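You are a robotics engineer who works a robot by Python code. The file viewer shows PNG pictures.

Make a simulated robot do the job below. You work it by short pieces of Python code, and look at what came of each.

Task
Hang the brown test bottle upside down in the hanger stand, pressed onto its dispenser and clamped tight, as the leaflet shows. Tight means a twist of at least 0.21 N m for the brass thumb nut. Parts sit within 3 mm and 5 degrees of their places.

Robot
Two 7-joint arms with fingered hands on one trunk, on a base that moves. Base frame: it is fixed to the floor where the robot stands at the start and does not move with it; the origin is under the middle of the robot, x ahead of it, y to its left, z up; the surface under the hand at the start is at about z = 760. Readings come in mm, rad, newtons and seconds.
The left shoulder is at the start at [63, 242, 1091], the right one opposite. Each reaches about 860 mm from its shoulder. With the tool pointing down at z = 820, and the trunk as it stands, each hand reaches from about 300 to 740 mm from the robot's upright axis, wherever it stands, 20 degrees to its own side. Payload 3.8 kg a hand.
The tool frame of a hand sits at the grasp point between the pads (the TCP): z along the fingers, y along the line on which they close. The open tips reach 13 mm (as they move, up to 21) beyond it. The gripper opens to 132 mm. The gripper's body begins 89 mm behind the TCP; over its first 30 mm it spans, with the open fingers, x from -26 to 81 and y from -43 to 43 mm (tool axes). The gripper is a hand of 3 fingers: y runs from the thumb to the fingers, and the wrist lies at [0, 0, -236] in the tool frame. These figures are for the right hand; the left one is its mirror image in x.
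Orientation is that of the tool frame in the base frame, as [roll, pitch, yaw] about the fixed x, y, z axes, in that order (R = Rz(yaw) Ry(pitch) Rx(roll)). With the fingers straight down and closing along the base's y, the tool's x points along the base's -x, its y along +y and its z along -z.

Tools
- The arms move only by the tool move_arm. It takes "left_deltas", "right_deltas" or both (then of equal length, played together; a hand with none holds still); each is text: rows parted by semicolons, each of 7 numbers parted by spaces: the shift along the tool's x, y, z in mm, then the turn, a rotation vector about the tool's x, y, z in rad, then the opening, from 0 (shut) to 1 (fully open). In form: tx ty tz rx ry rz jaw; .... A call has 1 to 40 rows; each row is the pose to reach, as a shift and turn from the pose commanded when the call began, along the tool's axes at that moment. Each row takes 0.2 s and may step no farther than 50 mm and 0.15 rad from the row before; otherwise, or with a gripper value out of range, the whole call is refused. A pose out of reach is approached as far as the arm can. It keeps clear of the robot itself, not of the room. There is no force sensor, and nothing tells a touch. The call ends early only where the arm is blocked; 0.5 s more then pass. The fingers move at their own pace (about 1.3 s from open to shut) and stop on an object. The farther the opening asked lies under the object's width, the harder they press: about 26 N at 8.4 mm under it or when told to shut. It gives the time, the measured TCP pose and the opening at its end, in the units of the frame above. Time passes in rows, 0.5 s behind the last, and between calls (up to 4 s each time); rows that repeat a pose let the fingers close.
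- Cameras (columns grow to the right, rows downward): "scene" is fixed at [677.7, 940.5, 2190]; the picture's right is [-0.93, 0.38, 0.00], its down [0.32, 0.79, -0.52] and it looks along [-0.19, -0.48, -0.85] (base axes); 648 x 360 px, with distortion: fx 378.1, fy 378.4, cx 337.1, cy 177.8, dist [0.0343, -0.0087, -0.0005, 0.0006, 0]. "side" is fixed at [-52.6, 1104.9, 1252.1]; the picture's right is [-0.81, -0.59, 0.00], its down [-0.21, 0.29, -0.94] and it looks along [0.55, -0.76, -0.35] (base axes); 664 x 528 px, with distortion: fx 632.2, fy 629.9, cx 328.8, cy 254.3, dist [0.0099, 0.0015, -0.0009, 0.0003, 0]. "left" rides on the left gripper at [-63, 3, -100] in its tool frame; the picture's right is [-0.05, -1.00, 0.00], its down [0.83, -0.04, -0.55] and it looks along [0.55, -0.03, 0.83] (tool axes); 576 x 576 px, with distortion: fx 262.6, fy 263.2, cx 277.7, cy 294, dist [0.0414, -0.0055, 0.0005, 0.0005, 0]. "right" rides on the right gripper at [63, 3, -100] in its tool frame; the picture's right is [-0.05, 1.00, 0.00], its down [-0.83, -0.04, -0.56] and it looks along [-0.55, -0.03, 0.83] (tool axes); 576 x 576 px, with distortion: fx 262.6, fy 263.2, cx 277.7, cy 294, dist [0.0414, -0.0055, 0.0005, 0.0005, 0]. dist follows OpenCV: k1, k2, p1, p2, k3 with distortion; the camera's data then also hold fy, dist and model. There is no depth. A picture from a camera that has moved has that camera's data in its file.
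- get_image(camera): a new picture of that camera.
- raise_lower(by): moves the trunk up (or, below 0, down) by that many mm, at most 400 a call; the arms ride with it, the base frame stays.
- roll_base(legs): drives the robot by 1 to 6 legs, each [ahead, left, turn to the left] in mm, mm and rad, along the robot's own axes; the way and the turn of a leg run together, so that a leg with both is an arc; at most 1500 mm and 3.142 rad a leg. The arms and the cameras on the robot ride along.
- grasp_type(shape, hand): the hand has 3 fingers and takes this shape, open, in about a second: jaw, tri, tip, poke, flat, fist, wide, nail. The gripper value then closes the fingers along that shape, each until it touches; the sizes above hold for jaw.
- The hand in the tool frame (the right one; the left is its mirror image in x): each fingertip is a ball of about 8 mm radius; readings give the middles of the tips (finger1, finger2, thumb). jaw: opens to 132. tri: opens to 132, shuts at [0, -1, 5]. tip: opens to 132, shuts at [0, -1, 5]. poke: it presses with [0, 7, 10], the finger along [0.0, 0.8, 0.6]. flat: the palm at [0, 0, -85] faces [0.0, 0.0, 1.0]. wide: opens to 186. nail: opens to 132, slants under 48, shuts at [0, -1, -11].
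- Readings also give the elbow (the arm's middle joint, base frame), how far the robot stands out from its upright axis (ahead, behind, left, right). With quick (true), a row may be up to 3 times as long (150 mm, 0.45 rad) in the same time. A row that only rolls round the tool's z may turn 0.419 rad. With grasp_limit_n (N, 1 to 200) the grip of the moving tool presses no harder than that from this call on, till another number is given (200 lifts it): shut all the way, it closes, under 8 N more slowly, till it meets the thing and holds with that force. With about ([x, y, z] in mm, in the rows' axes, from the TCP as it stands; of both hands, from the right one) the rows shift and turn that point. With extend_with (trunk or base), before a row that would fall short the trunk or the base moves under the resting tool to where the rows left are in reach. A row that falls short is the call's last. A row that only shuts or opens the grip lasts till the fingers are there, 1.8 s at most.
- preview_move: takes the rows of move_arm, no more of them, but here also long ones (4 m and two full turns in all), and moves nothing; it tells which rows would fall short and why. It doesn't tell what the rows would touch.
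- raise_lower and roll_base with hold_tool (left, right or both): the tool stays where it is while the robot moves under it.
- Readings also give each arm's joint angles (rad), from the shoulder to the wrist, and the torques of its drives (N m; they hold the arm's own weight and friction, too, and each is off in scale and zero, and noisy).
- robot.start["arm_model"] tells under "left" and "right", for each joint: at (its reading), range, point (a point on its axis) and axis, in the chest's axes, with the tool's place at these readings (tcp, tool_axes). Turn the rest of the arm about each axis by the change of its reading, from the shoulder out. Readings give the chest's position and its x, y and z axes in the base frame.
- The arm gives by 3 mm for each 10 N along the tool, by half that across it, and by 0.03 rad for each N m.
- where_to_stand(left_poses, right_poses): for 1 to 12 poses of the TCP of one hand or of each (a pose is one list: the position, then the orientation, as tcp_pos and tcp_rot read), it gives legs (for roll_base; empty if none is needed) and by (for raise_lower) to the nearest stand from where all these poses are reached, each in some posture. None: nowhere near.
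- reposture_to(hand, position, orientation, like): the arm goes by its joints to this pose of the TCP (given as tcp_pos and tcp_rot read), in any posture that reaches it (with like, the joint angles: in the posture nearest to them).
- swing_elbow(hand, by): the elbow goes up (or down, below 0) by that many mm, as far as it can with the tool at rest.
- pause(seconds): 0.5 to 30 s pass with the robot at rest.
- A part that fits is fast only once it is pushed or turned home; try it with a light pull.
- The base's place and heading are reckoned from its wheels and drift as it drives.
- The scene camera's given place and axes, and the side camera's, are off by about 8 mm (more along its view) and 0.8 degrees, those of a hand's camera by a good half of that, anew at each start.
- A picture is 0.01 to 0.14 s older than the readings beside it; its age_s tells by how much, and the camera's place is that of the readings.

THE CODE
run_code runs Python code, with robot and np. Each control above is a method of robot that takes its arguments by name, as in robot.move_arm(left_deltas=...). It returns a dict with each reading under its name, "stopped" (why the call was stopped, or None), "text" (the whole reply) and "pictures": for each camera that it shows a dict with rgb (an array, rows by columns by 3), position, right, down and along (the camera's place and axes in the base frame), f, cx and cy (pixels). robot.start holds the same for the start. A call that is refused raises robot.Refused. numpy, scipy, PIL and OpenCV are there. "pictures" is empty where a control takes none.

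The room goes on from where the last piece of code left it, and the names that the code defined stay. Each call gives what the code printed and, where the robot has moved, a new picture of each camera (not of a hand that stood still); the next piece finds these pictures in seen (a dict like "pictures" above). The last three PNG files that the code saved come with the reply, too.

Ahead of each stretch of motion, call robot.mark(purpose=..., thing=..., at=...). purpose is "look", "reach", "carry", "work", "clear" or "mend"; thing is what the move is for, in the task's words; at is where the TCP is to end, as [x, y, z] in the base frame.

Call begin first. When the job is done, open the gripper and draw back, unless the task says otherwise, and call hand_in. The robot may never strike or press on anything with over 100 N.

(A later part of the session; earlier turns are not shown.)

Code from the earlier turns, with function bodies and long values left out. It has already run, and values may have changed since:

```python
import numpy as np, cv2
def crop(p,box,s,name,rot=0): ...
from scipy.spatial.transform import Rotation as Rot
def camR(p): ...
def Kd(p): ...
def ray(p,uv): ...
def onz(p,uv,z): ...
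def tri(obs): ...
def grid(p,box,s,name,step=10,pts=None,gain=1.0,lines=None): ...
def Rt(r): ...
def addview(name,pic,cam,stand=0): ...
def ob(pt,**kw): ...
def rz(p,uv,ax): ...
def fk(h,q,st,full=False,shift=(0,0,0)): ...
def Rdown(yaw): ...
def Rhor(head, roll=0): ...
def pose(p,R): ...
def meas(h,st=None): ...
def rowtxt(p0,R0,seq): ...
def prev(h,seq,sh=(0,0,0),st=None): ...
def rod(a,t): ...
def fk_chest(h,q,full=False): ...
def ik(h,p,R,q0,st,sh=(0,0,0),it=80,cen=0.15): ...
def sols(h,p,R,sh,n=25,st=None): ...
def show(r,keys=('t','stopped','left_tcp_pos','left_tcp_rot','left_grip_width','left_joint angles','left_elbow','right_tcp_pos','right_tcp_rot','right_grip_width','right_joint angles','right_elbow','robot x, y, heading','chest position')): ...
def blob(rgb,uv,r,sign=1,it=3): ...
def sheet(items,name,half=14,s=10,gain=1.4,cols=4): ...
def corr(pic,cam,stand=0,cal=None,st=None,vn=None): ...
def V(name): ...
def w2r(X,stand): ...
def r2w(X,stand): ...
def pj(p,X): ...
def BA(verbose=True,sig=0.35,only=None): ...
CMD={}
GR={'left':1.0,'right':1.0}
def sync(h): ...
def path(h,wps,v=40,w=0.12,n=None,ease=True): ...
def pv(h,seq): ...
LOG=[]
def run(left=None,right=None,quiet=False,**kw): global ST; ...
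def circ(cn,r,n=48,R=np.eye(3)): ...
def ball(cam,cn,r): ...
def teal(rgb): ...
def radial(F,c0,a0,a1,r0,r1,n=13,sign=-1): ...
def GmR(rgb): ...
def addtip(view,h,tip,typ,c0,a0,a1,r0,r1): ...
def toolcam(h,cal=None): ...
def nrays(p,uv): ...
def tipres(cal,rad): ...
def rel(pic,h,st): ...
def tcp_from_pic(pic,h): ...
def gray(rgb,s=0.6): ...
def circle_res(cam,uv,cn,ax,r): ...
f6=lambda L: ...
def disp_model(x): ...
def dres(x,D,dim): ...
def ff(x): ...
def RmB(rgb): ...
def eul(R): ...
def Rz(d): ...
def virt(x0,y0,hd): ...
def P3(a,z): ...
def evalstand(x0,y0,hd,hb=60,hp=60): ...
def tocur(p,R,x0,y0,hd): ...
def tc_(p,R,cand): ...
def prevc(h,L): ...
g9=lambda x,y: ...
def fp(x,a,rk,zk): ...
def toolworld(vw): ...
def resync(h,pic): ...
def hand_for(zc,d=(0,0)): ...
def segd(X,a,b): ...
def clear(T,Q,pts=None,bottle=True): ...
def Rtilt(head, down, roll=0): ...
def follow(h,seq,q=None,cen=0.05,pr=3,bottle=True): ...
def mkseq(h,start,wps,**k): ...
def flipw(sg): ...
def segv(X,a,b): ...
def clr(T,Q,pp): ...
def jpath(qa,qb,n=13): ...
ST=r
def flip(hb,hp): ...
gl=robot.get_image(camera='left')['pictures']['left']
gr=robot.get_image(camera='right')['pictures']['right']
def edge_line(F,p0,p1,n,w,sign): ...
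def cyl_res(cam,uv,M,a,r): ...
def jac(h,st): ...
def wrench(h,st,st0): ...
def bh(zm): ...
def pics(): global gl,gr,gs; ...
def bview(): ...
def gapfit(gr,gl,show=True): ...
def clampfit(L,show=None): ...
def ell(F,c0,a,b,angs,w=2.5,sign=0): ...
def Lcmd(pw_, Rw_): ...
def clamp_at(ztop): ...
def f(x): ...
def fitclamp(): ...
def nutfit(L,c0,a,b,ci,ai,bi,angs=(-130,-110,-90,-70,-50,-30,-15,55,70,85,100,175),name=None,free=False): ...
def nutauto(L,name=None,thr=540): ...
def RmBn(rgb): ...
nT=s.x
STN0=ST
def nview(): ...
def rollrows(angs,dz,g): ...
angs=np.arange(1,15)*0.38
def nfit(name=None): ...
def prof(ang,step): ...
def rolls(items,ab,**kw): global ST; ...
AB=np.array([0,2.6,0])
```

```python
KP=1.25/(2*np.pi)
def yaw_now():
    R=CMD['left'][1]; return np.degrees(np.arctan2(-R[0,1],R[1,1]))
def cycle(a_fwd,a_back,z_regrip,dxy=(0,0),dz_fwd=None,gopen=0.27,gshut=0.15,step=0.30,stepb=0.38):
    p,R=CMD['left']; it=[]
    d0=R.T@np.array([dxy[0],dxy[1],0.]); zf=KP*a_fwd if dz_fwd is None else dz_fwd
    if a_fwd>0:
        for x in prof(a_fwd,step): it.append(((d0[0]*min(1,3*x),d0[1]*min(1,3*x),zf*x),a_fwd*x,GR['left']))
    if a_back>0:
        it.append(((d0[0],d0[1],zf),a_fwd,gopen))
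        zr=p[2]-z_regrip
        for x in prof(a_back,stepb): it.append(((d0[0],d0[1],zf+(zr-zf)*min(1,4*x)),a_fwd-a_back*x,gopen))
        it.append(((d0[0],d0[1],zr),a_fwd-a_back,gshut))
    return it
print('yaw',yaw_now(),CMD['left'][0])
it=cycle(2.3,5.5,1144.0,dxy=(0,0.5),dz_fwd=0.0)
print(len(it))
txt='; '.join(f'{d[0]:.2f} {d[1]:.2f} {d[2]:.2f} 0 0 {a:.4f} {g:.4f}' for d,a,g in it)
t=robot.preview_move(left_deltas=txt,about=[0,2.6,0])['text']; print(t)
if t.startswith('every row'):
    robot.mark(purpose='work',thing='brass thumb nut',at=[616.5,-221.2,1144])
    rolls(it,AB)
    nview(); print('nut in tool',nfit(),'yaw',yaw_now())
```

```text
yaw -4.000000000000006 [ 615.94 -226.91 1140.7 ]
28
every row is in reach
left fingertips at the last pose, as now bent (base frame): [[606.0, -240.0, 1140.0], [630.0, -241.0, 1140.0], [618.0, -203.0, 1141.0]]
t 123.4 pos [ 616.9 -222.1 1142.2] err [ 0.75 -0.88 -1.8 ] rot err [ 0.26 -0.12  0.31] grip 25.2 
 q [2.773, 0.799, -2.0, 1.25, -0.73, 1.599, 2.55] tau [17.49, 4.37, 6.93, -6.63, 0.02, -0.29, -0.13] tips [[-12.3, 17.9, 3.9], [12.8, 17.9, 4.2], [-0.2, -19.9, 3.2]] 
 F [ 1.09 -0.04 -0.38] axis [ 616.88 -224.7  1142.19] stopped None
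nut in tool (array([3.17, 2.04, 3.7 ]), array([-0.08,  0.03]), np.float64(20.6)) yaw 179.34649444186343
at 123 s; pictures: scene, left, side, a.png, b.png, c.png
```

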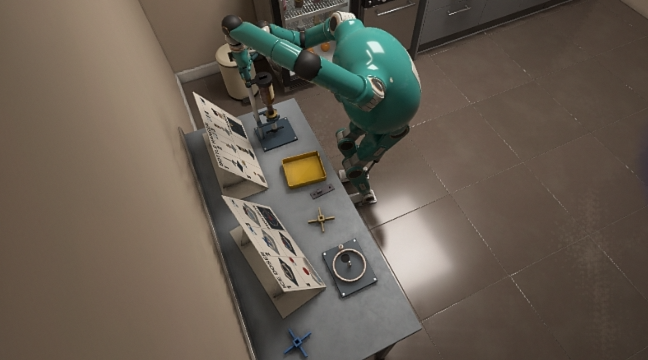

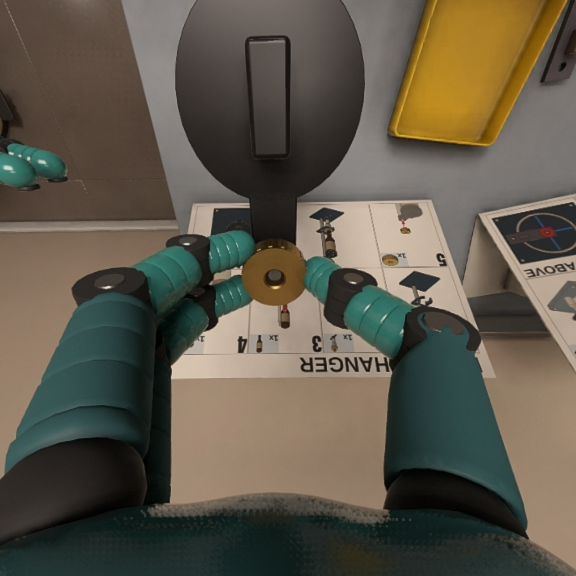

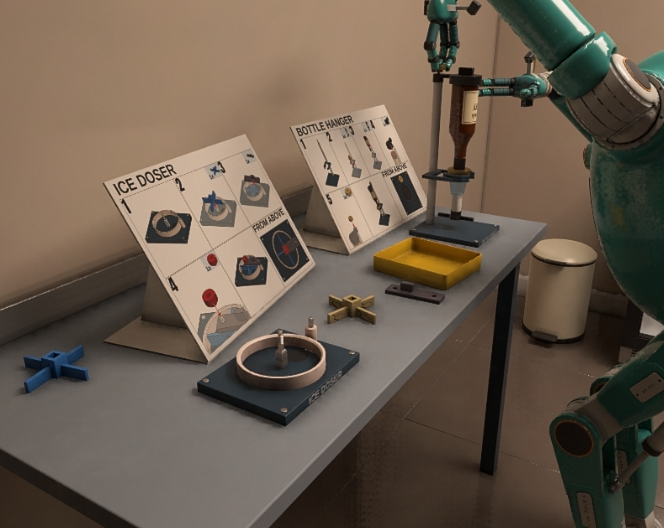

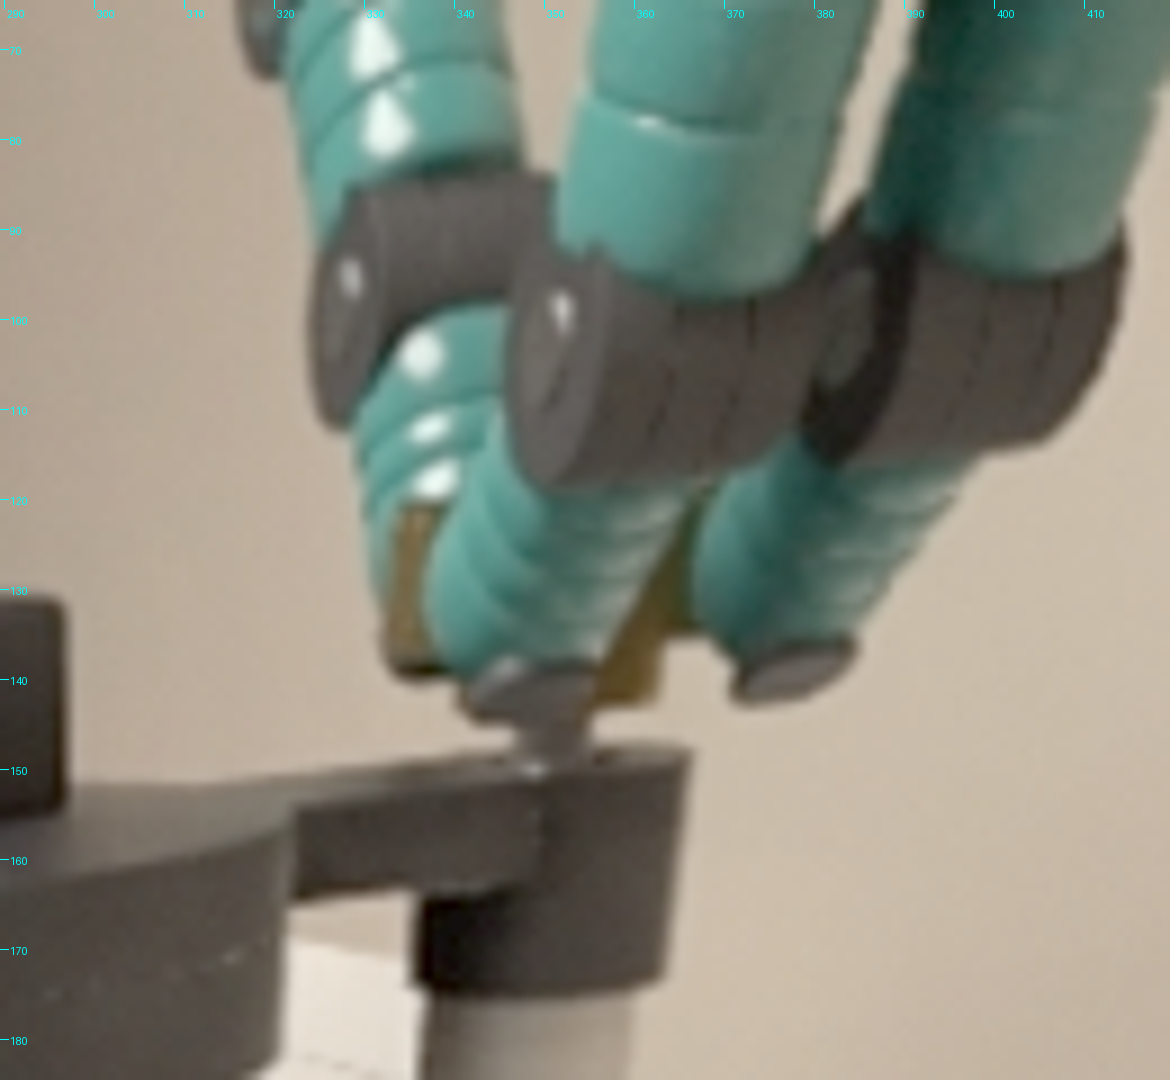

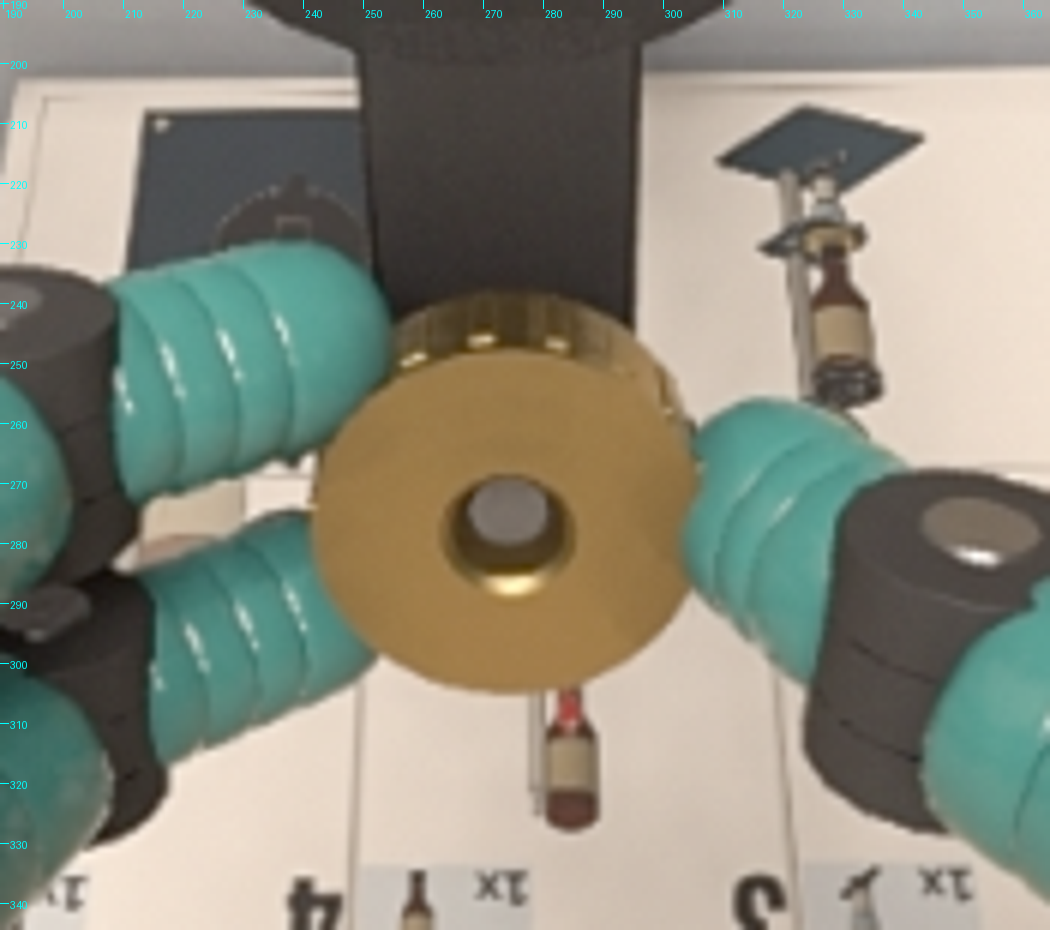

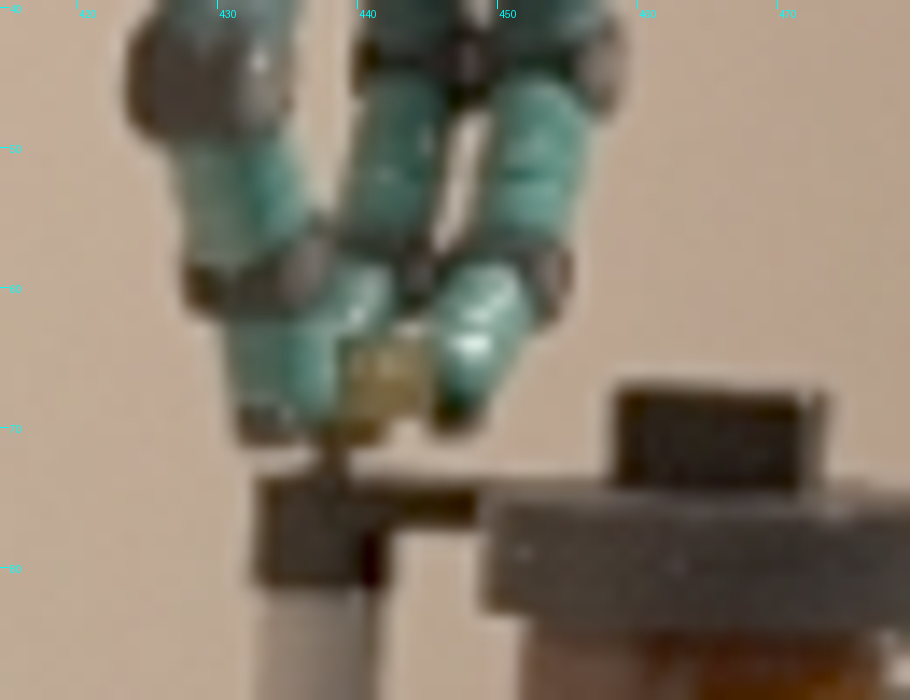

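```python
def go(it,at=None,**kw):
    txt='; '.join(f'{d[0]:.2f} {d[1]:.2f} {d[2]:.2f} 0 0 {a:.4f} {g:.4f}' for d,a,g in it)
    t=robot.preview_move(left_deltas=txt,about=[float(x) for x in AB])['text']; print(len(it),'rows;',t.split('\n')[0])
    if not t.startswith('every row'): print(t); return False
    p,R=CMD['left']; d,a,g=it[-1]; pe=p+R@(AB+np.array(d))-R@Rot.from_rotvec([0,0,a]).as_matrix()@AB
    robot.mark(purpose='work',thing='brass thumb nut',at=[round(float(x),1) for x in pe])
    rolls(it,AB,**kw); return True
def nview2():
    pics(); grid(gr,(315,105,395,170),14,'a.png',gain=1.7); grid(gl,(215,215,335,325),8,'b.png',gain=1.4)
it=cycle(5.4,5.4,1143.2,dxy=(0,0),dz_fwd=2.6)
if go(it): nview2()
```

```text
38 rows; every row is in reach
t 133.3 pos [ 617.6 -222.1 1141.7] err [ 1.45 -0.88 -1.5 ] rot err [ 0.15 -0.12  0.2 ] grip 25.4 
 q [2.786, 0.798, -2.025, 1.251, -0.712, 1.587, 2.536] tau [17.15, 4.72, 6.26, -6.28, -0.06, 0.12, -0.12] tips [[-11.3, 19.8, 5.0], [11.3, 19.0, 5.6], [0.3, -18.6, 2.9]] 
 F [ 0.44  1.67 -1.06] axis [ 617.58 -224.7  1141.69] stopped None
at 133 s; pictures: scene, right, side, a.png, b.png
```

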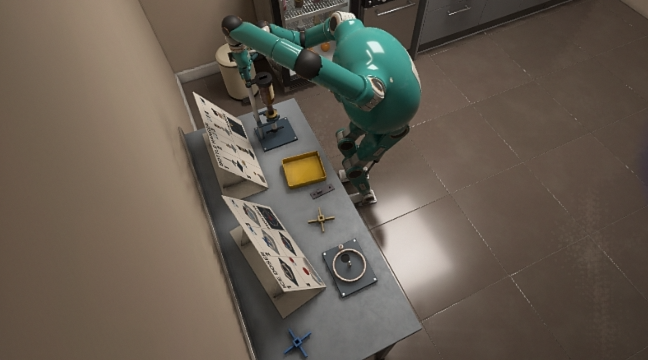

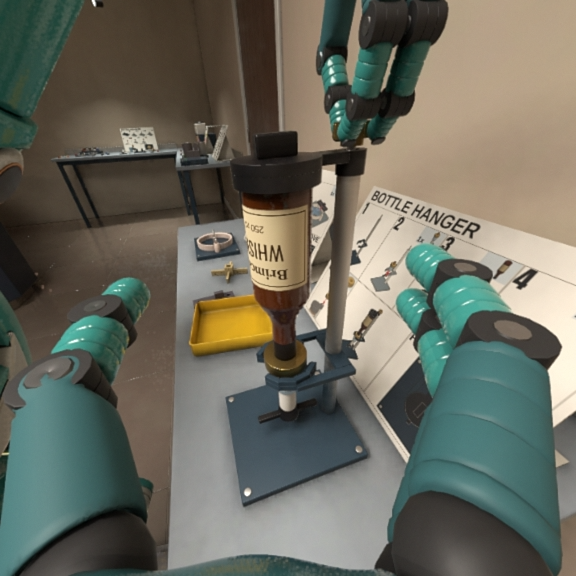

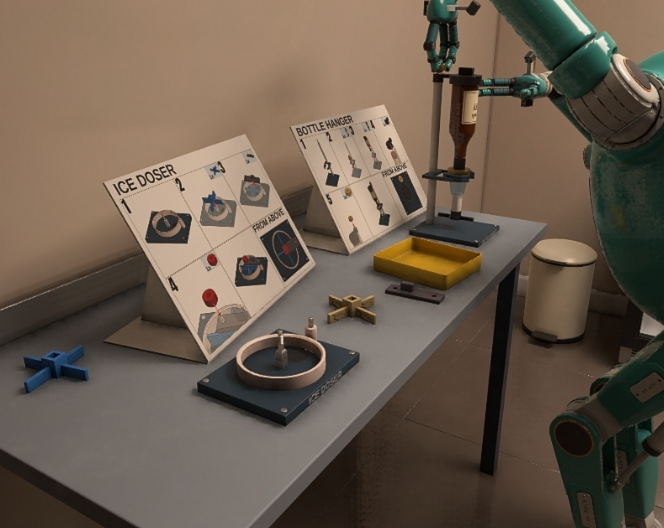

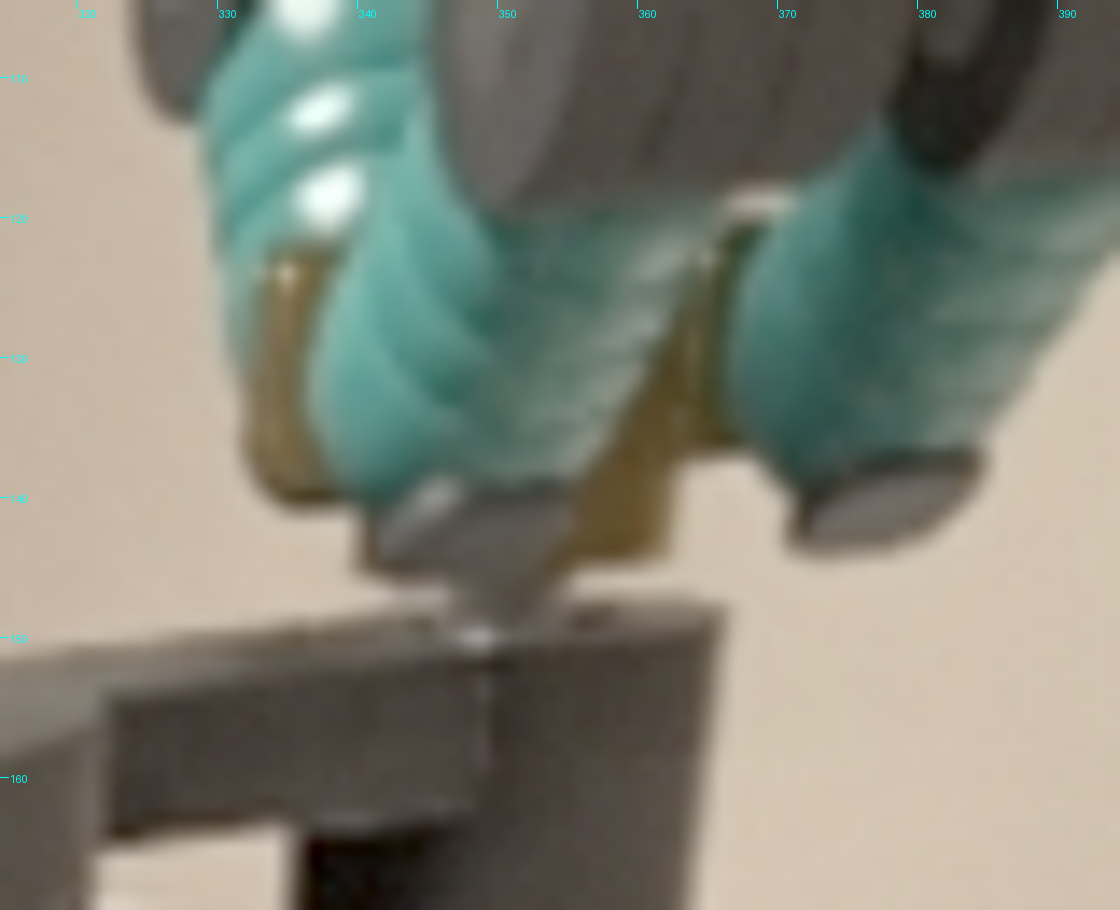

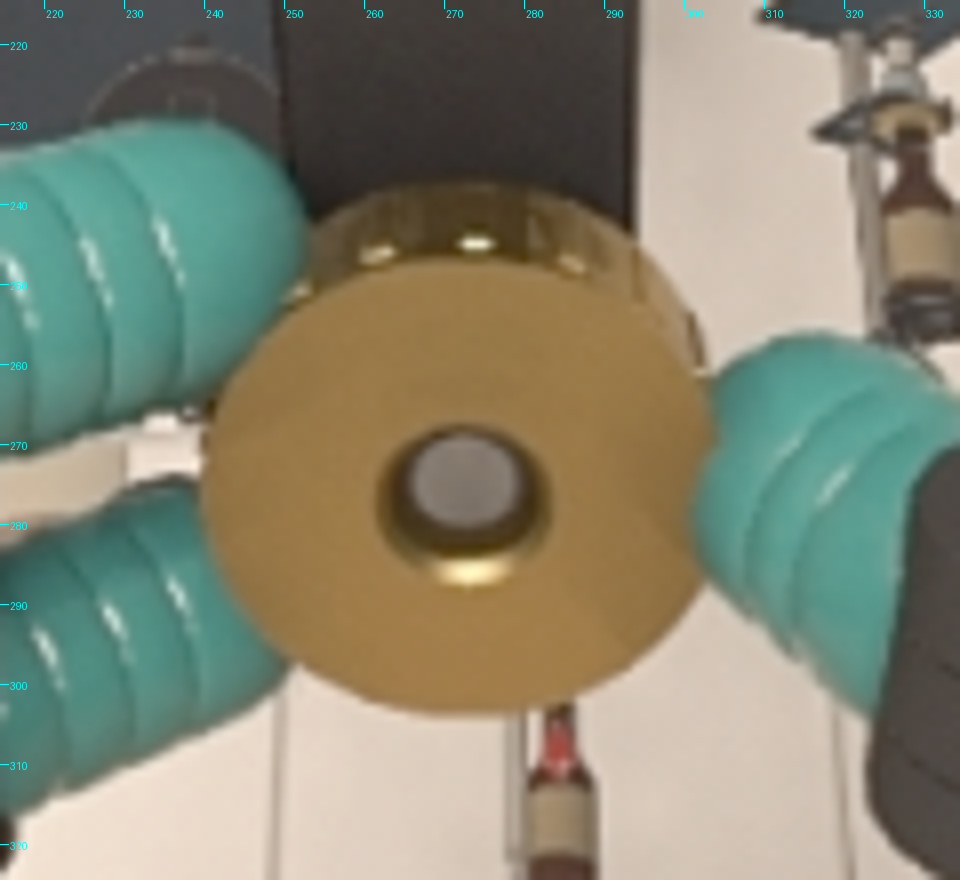

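```python
it=cycle(5.4,5.4,1142.6,dxy=(0,0),dz_fwd=2.4)
if go(it): nview2()
```

```text
38 rows; every row is in reach
t 143.0 pos [ 619.  -221.1 1141.6] err [ 2.85  0.12 -1.  ] rot err [-0.09  0.06 -0.03] grip 23.3 
 q [2.775, 0.803, -2.007, 1.25, -0.723, 1.593, 2.539] tau [17.11, 4.22, 6.31, -6.53, -0.01, 0.08, -0.12] tips [[-11.7, 18.5, 4.9], [11.3, 19.0, 5.6], [0.6, -18.4, 3.9]] 
 F [ 0.4   1.34 -1.2 ] axis [ 618.97 -223.7  1141.6 ] stopped None
at 143 s; pictures: scene, side, a.png, b.png
```

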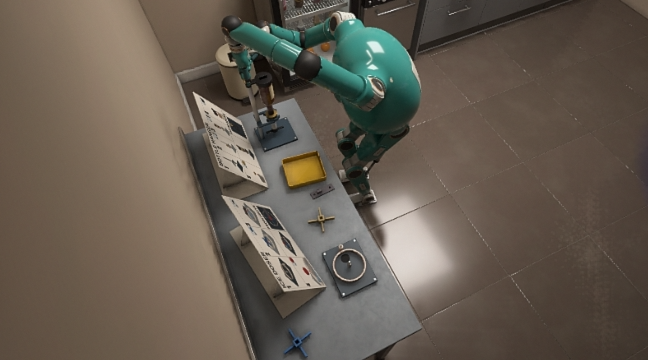

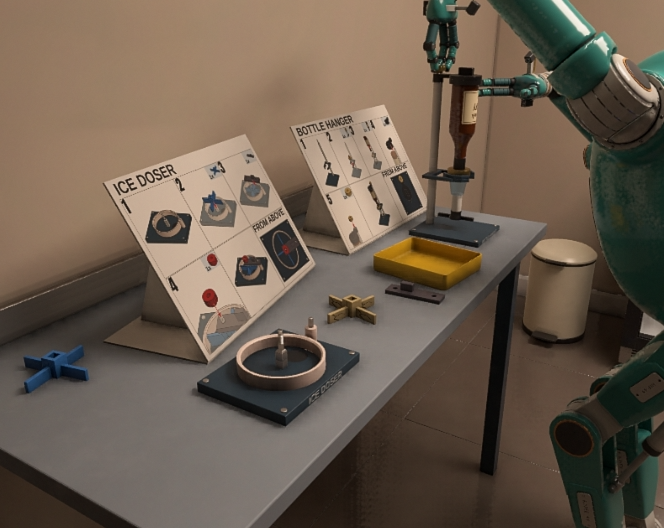

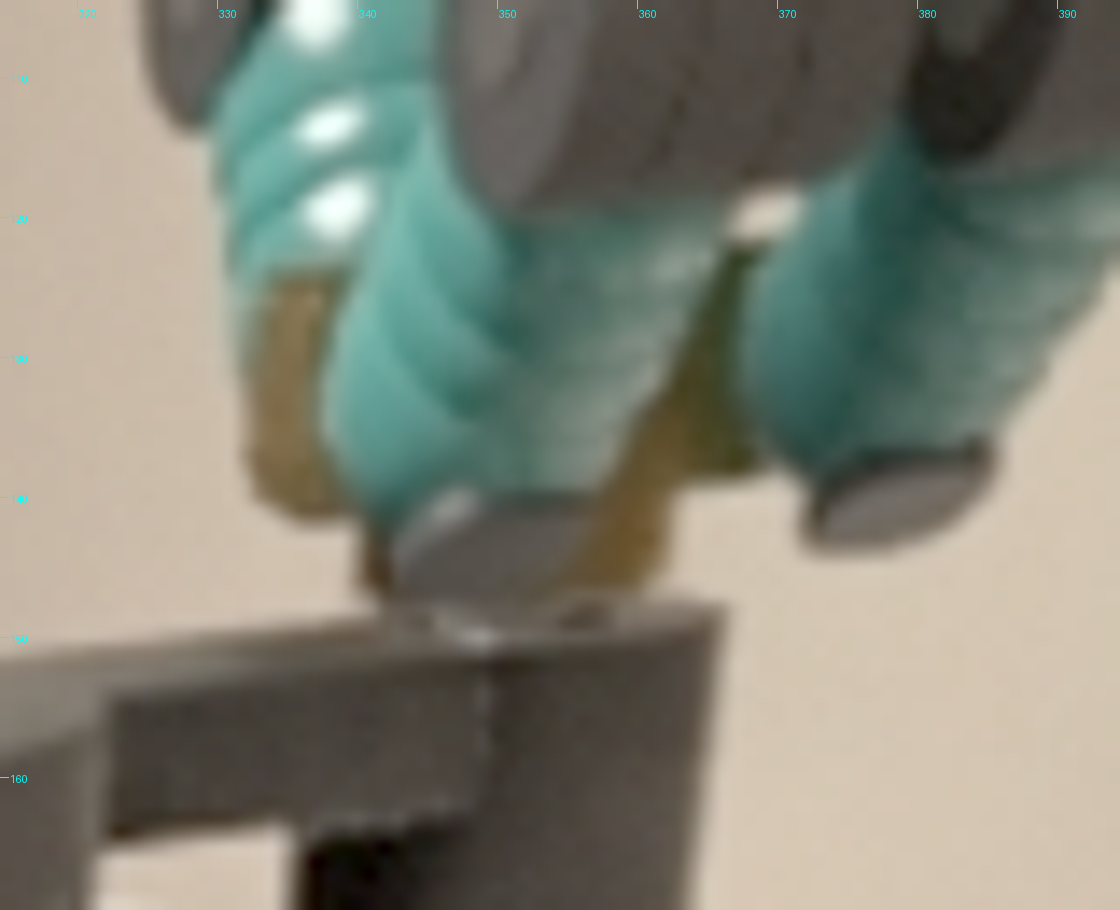

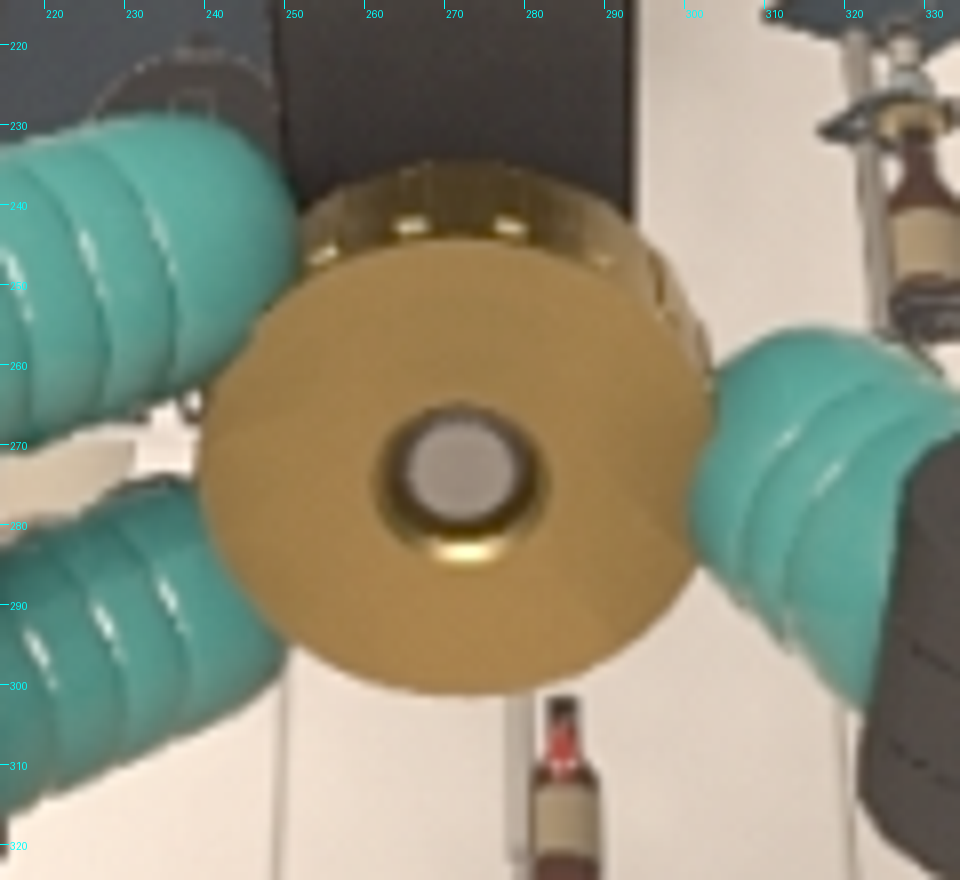

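```python
it=cycle(4.2,0,None,dxy=(0,0),dz_fwd=2.0)
if go(it): nview2(); print('yaw',yaw_now())
```

```text
16 rows; every row is in reach
t 146.6 pos [ 616.2 -224.1 1141.3] err [2.36 0.97 0.7 ] rot err [-0.11 -0.16 -0.16] grip 22.7 
 q [2.435, 0.836, -1.381, 1.262, -1.119, 1.855, -1.445] tau [16.71, 3.78, 7.85, -2.26, 0.11, -0.57, -0.15] tips [[-11.7, 18.5, 4.9], [11.3, 19.0, 5.6], [0.0, -17.8, 2.7]] 
 F [-0.08 -1.69 -3.78] axis [ 618.48 -222.86 1141.3 ] stopped None
yaw -61.29577951308233
at 147 s; pictures: scene, right, left, side, a.png, b.png
```

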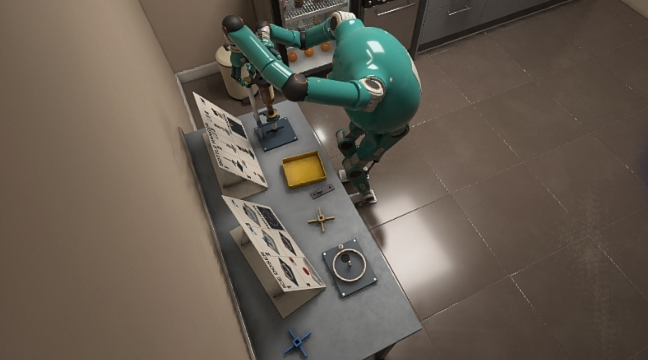

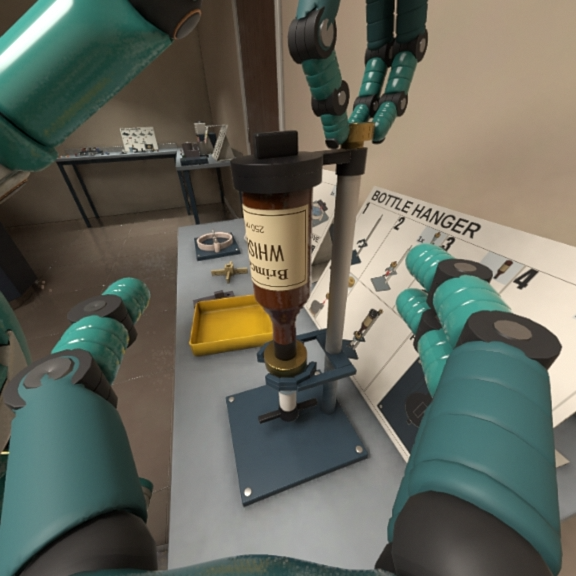

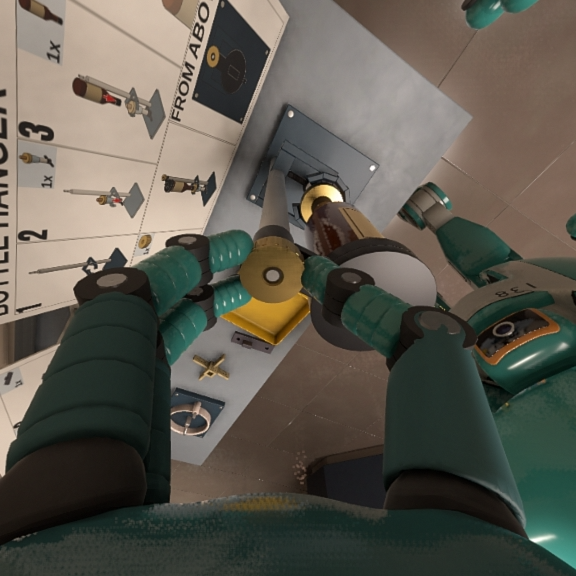

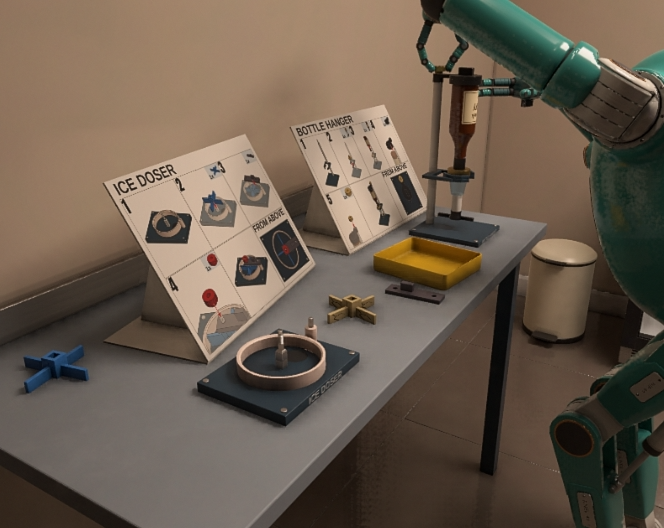

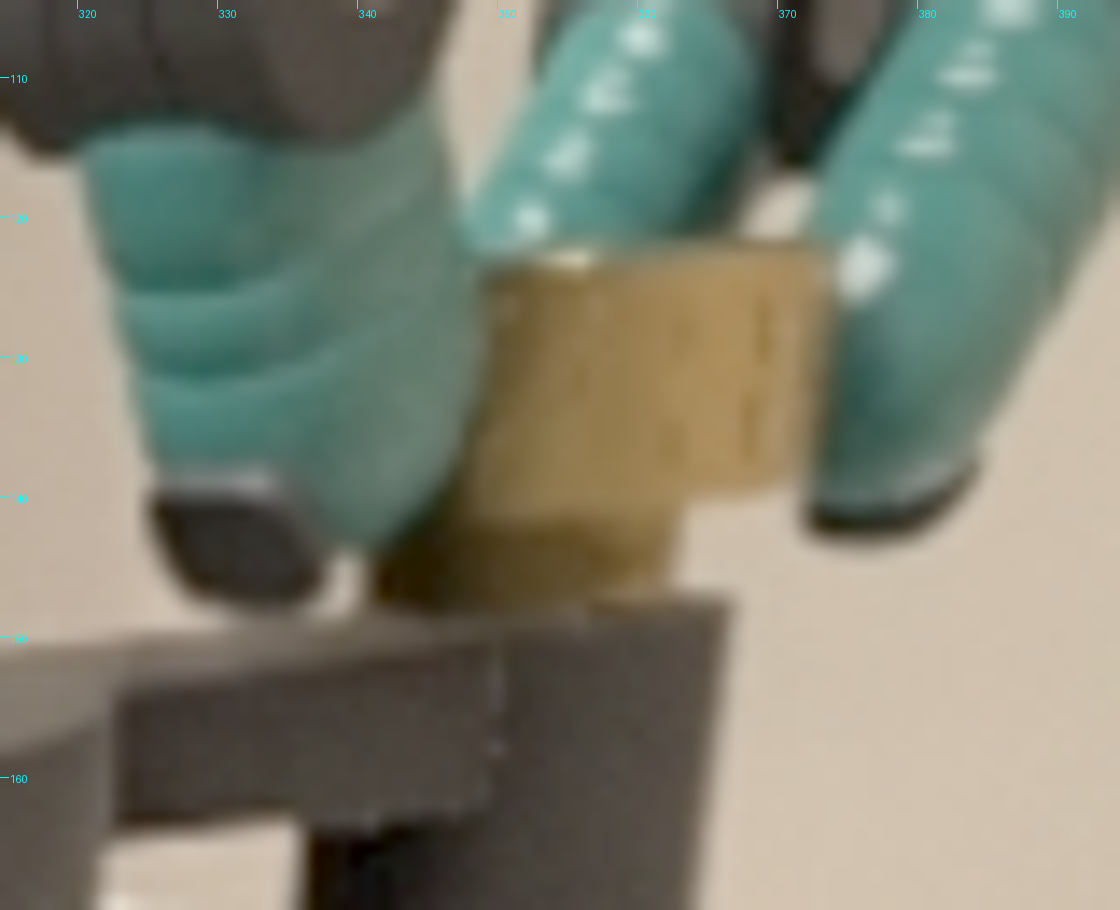

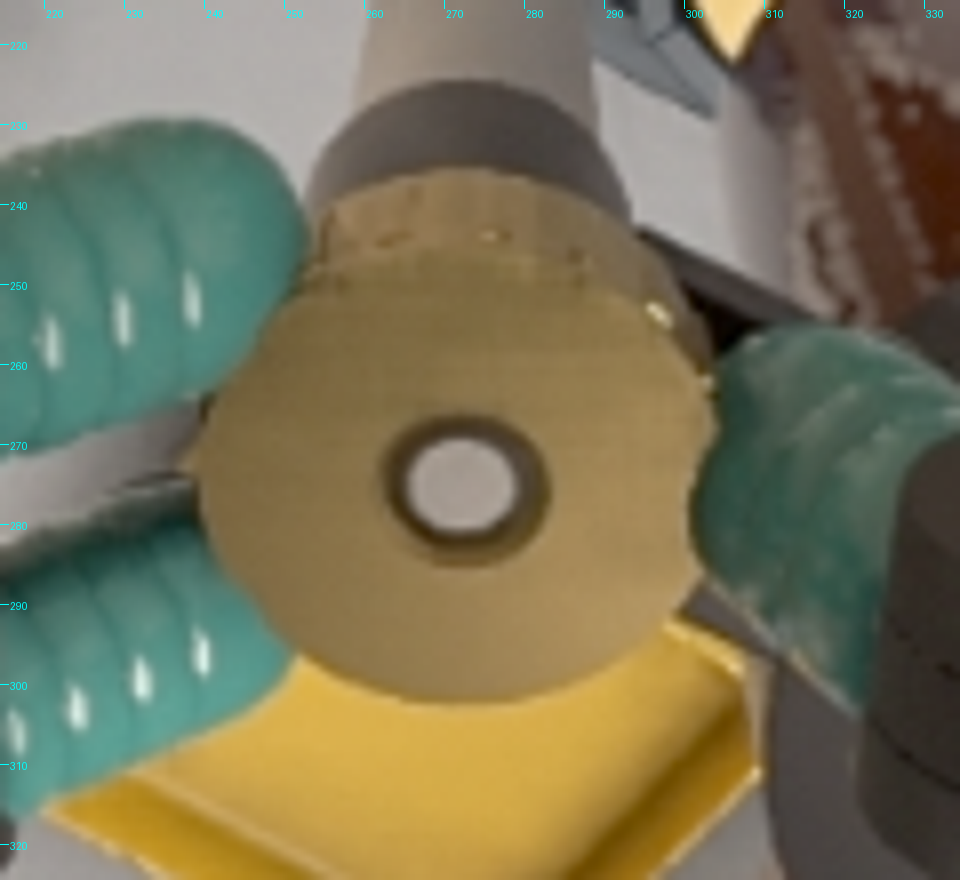

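```python
def small(a,dz=None,step=0.15):
    N=int(np.ceil(a/step-1e-6)); dz=KP*a if dz is None else dz
    it=[((0,0,dz*(i+1)/N),a*(i+1)/N,GR['left']) for i in range(N)]
    p,R=CMD['left']; pe=p+R@(AB+np.array(it[-1][0]))-R@Rot.from_rotvec([0,0,a]).as_matrix()@AB
    robot.mark(purpose='work',thing='brass thumb nut',at=[round(float(x),1) for x in pe])
    return rolls(it,AB)
for k in range(2):
    r=small(0.6)
    if r['left_joint torques'][6]<-0.27: break
nview2(); print('yaw',yaw_now())
```

```text
t 147.7 pos [ 615.5 -223.8 1139.8] err [ 1.97 -0.24 -0.68] rot err [ 0.03 -0.32  0.07] grip 23.0 
 q [2.433, 0.84, -1.368, 1.269, -1.127, 1.861, -2.035] tau [16.58, 3.37, 8.12, -1.91, 0.25, -0.6, -0.19] tips [[-11.7, 18.5, 4.9], [11.3, 19.0, 5.6], [0.7, -19.0, 3.8]] 
 F [-0.7  -2.11 -3.98] axis [ 618.09 -224.05 1139.81] stopped None
t 148.9 pos [ 615.9 -223.1 1141.2] err [ 1.77 -0.95  0.84] rot err [0.06 0.07 0.01] grip 22.4 
 q [2.426, 0.838, -1.363, 1.262, -1.127, 1.868, -2.642] tau [17.01, 1.93, 7.92, -2.26, 0.45, -0.27, -0.17] tips [[-11.7, 18.5, 4.9], [11.3, 19.0, 5.6], [0.7, -19.0, 3.8]] 
 F [-2.13 -1.45 -4.21] axis [ 617.89 -224.77 1141.2 ] stopped None
yaw -130.05071492878113
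at 149 s; pictures: scene, left, side, a.png, b.png
```

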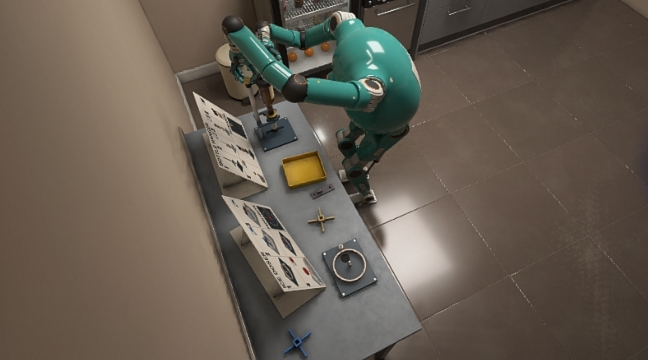

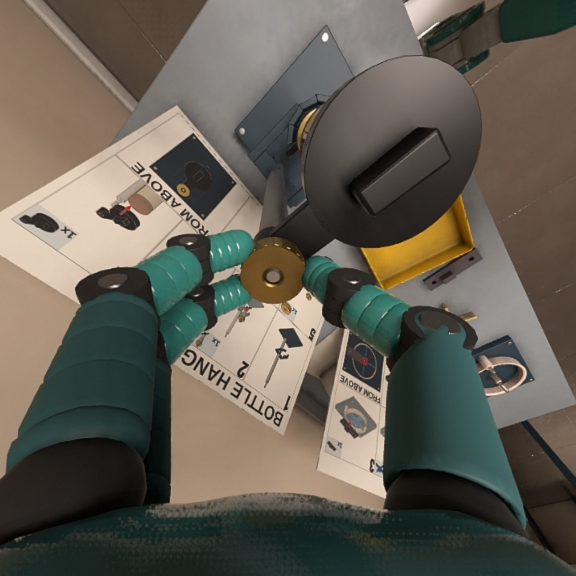

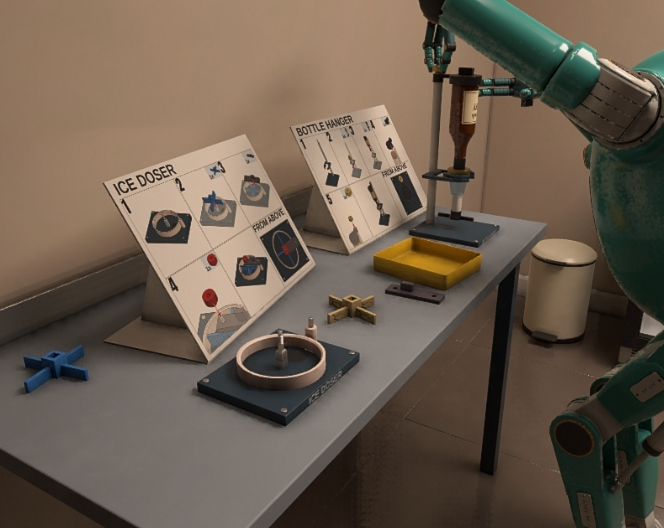

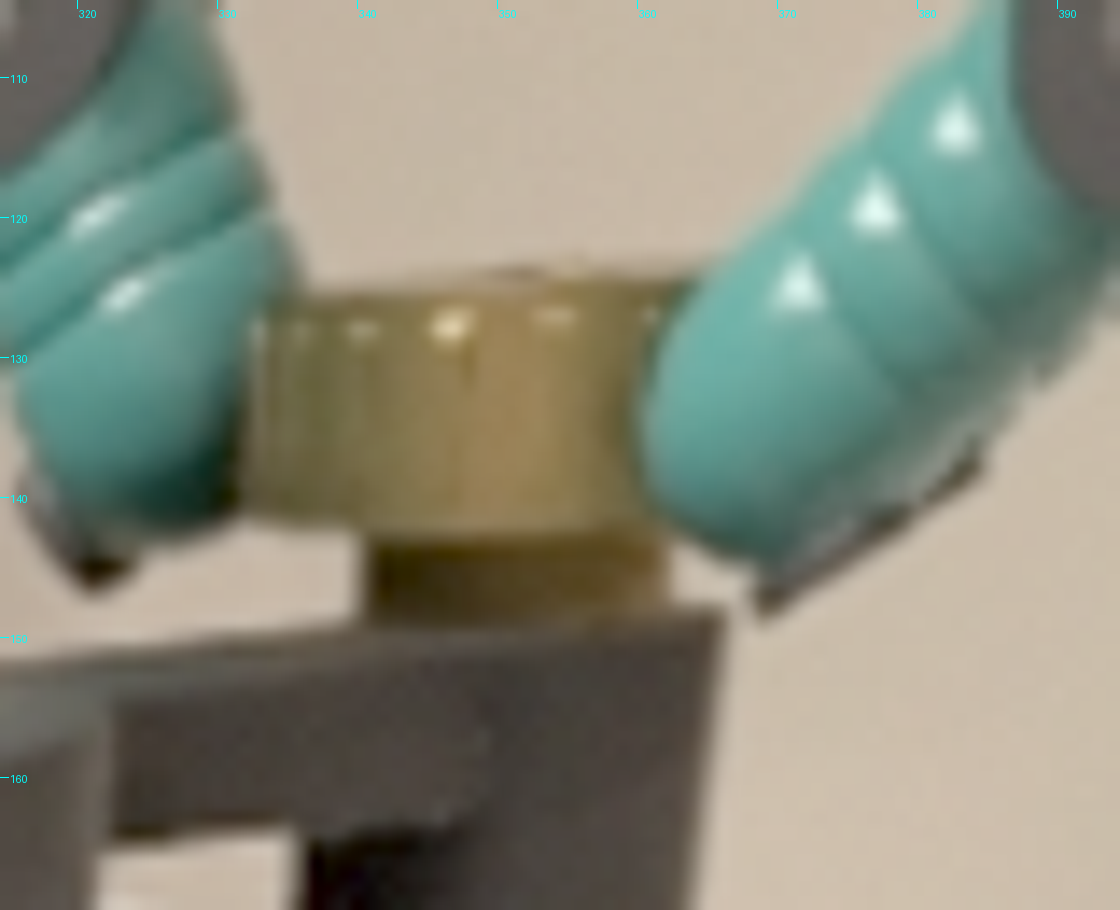

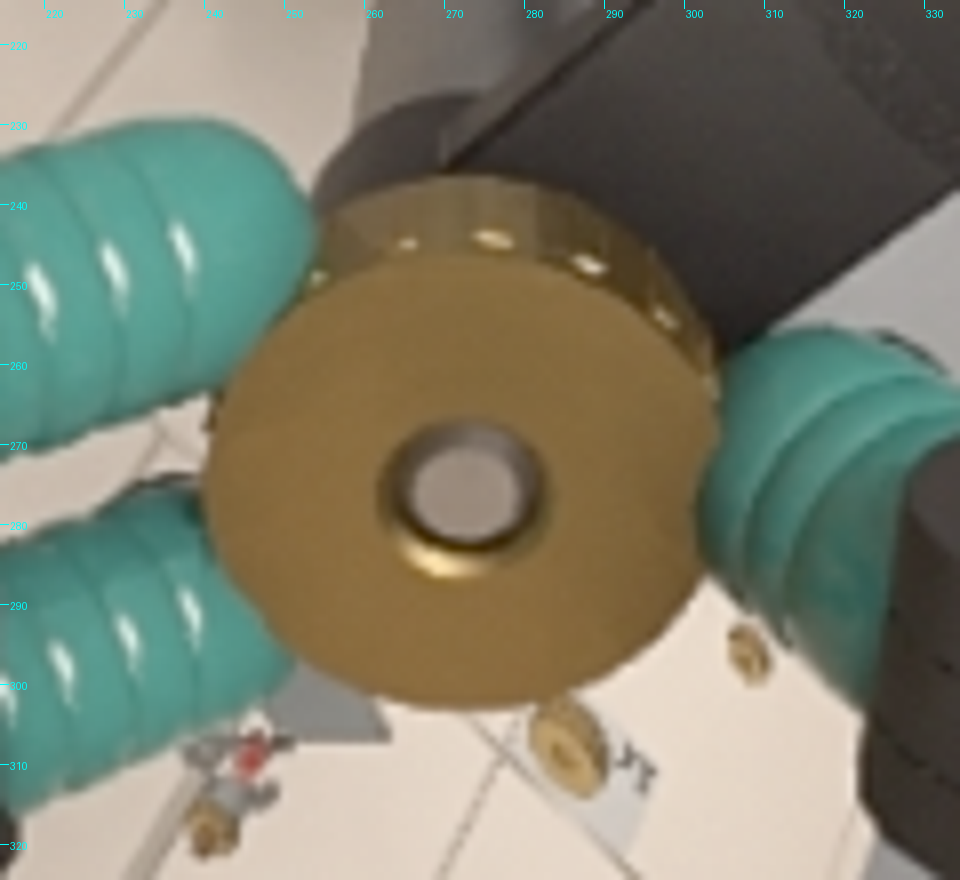

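```python
it=cycle(0,5.4,1141.4,dxy=(0,0))
if go(it): nview2(); print('yaw',yaw_now())
ST_base=ST
```

```text
18 rows; every row is in reach
t 155.5 pos [ 618.5 -220.7 1140.9] err [ 2.35  0.52 -0.5 ] rot err [ 0.09 -0.17  0.2 ] grip 24.5 
 q [2.779, 0.805, -2.012, 1.258, -0.724, 1.588, 2.545] tau [18.22, 5.29, 5.56, -7.36, -0.38, 0.24, -0.09] tips [[-11.7, 18.5, 4.9], [11.8, 19.7, 4.6], [-0.1, -18.7, 2.7]] 
 F [1.47 3.   0.92] axis [ 618.48 -223.3  1140.9 ] stopped None
yaw 179.34649444186343
at 156 s; pictures: scene, right, left, side, a.png, b.png
```

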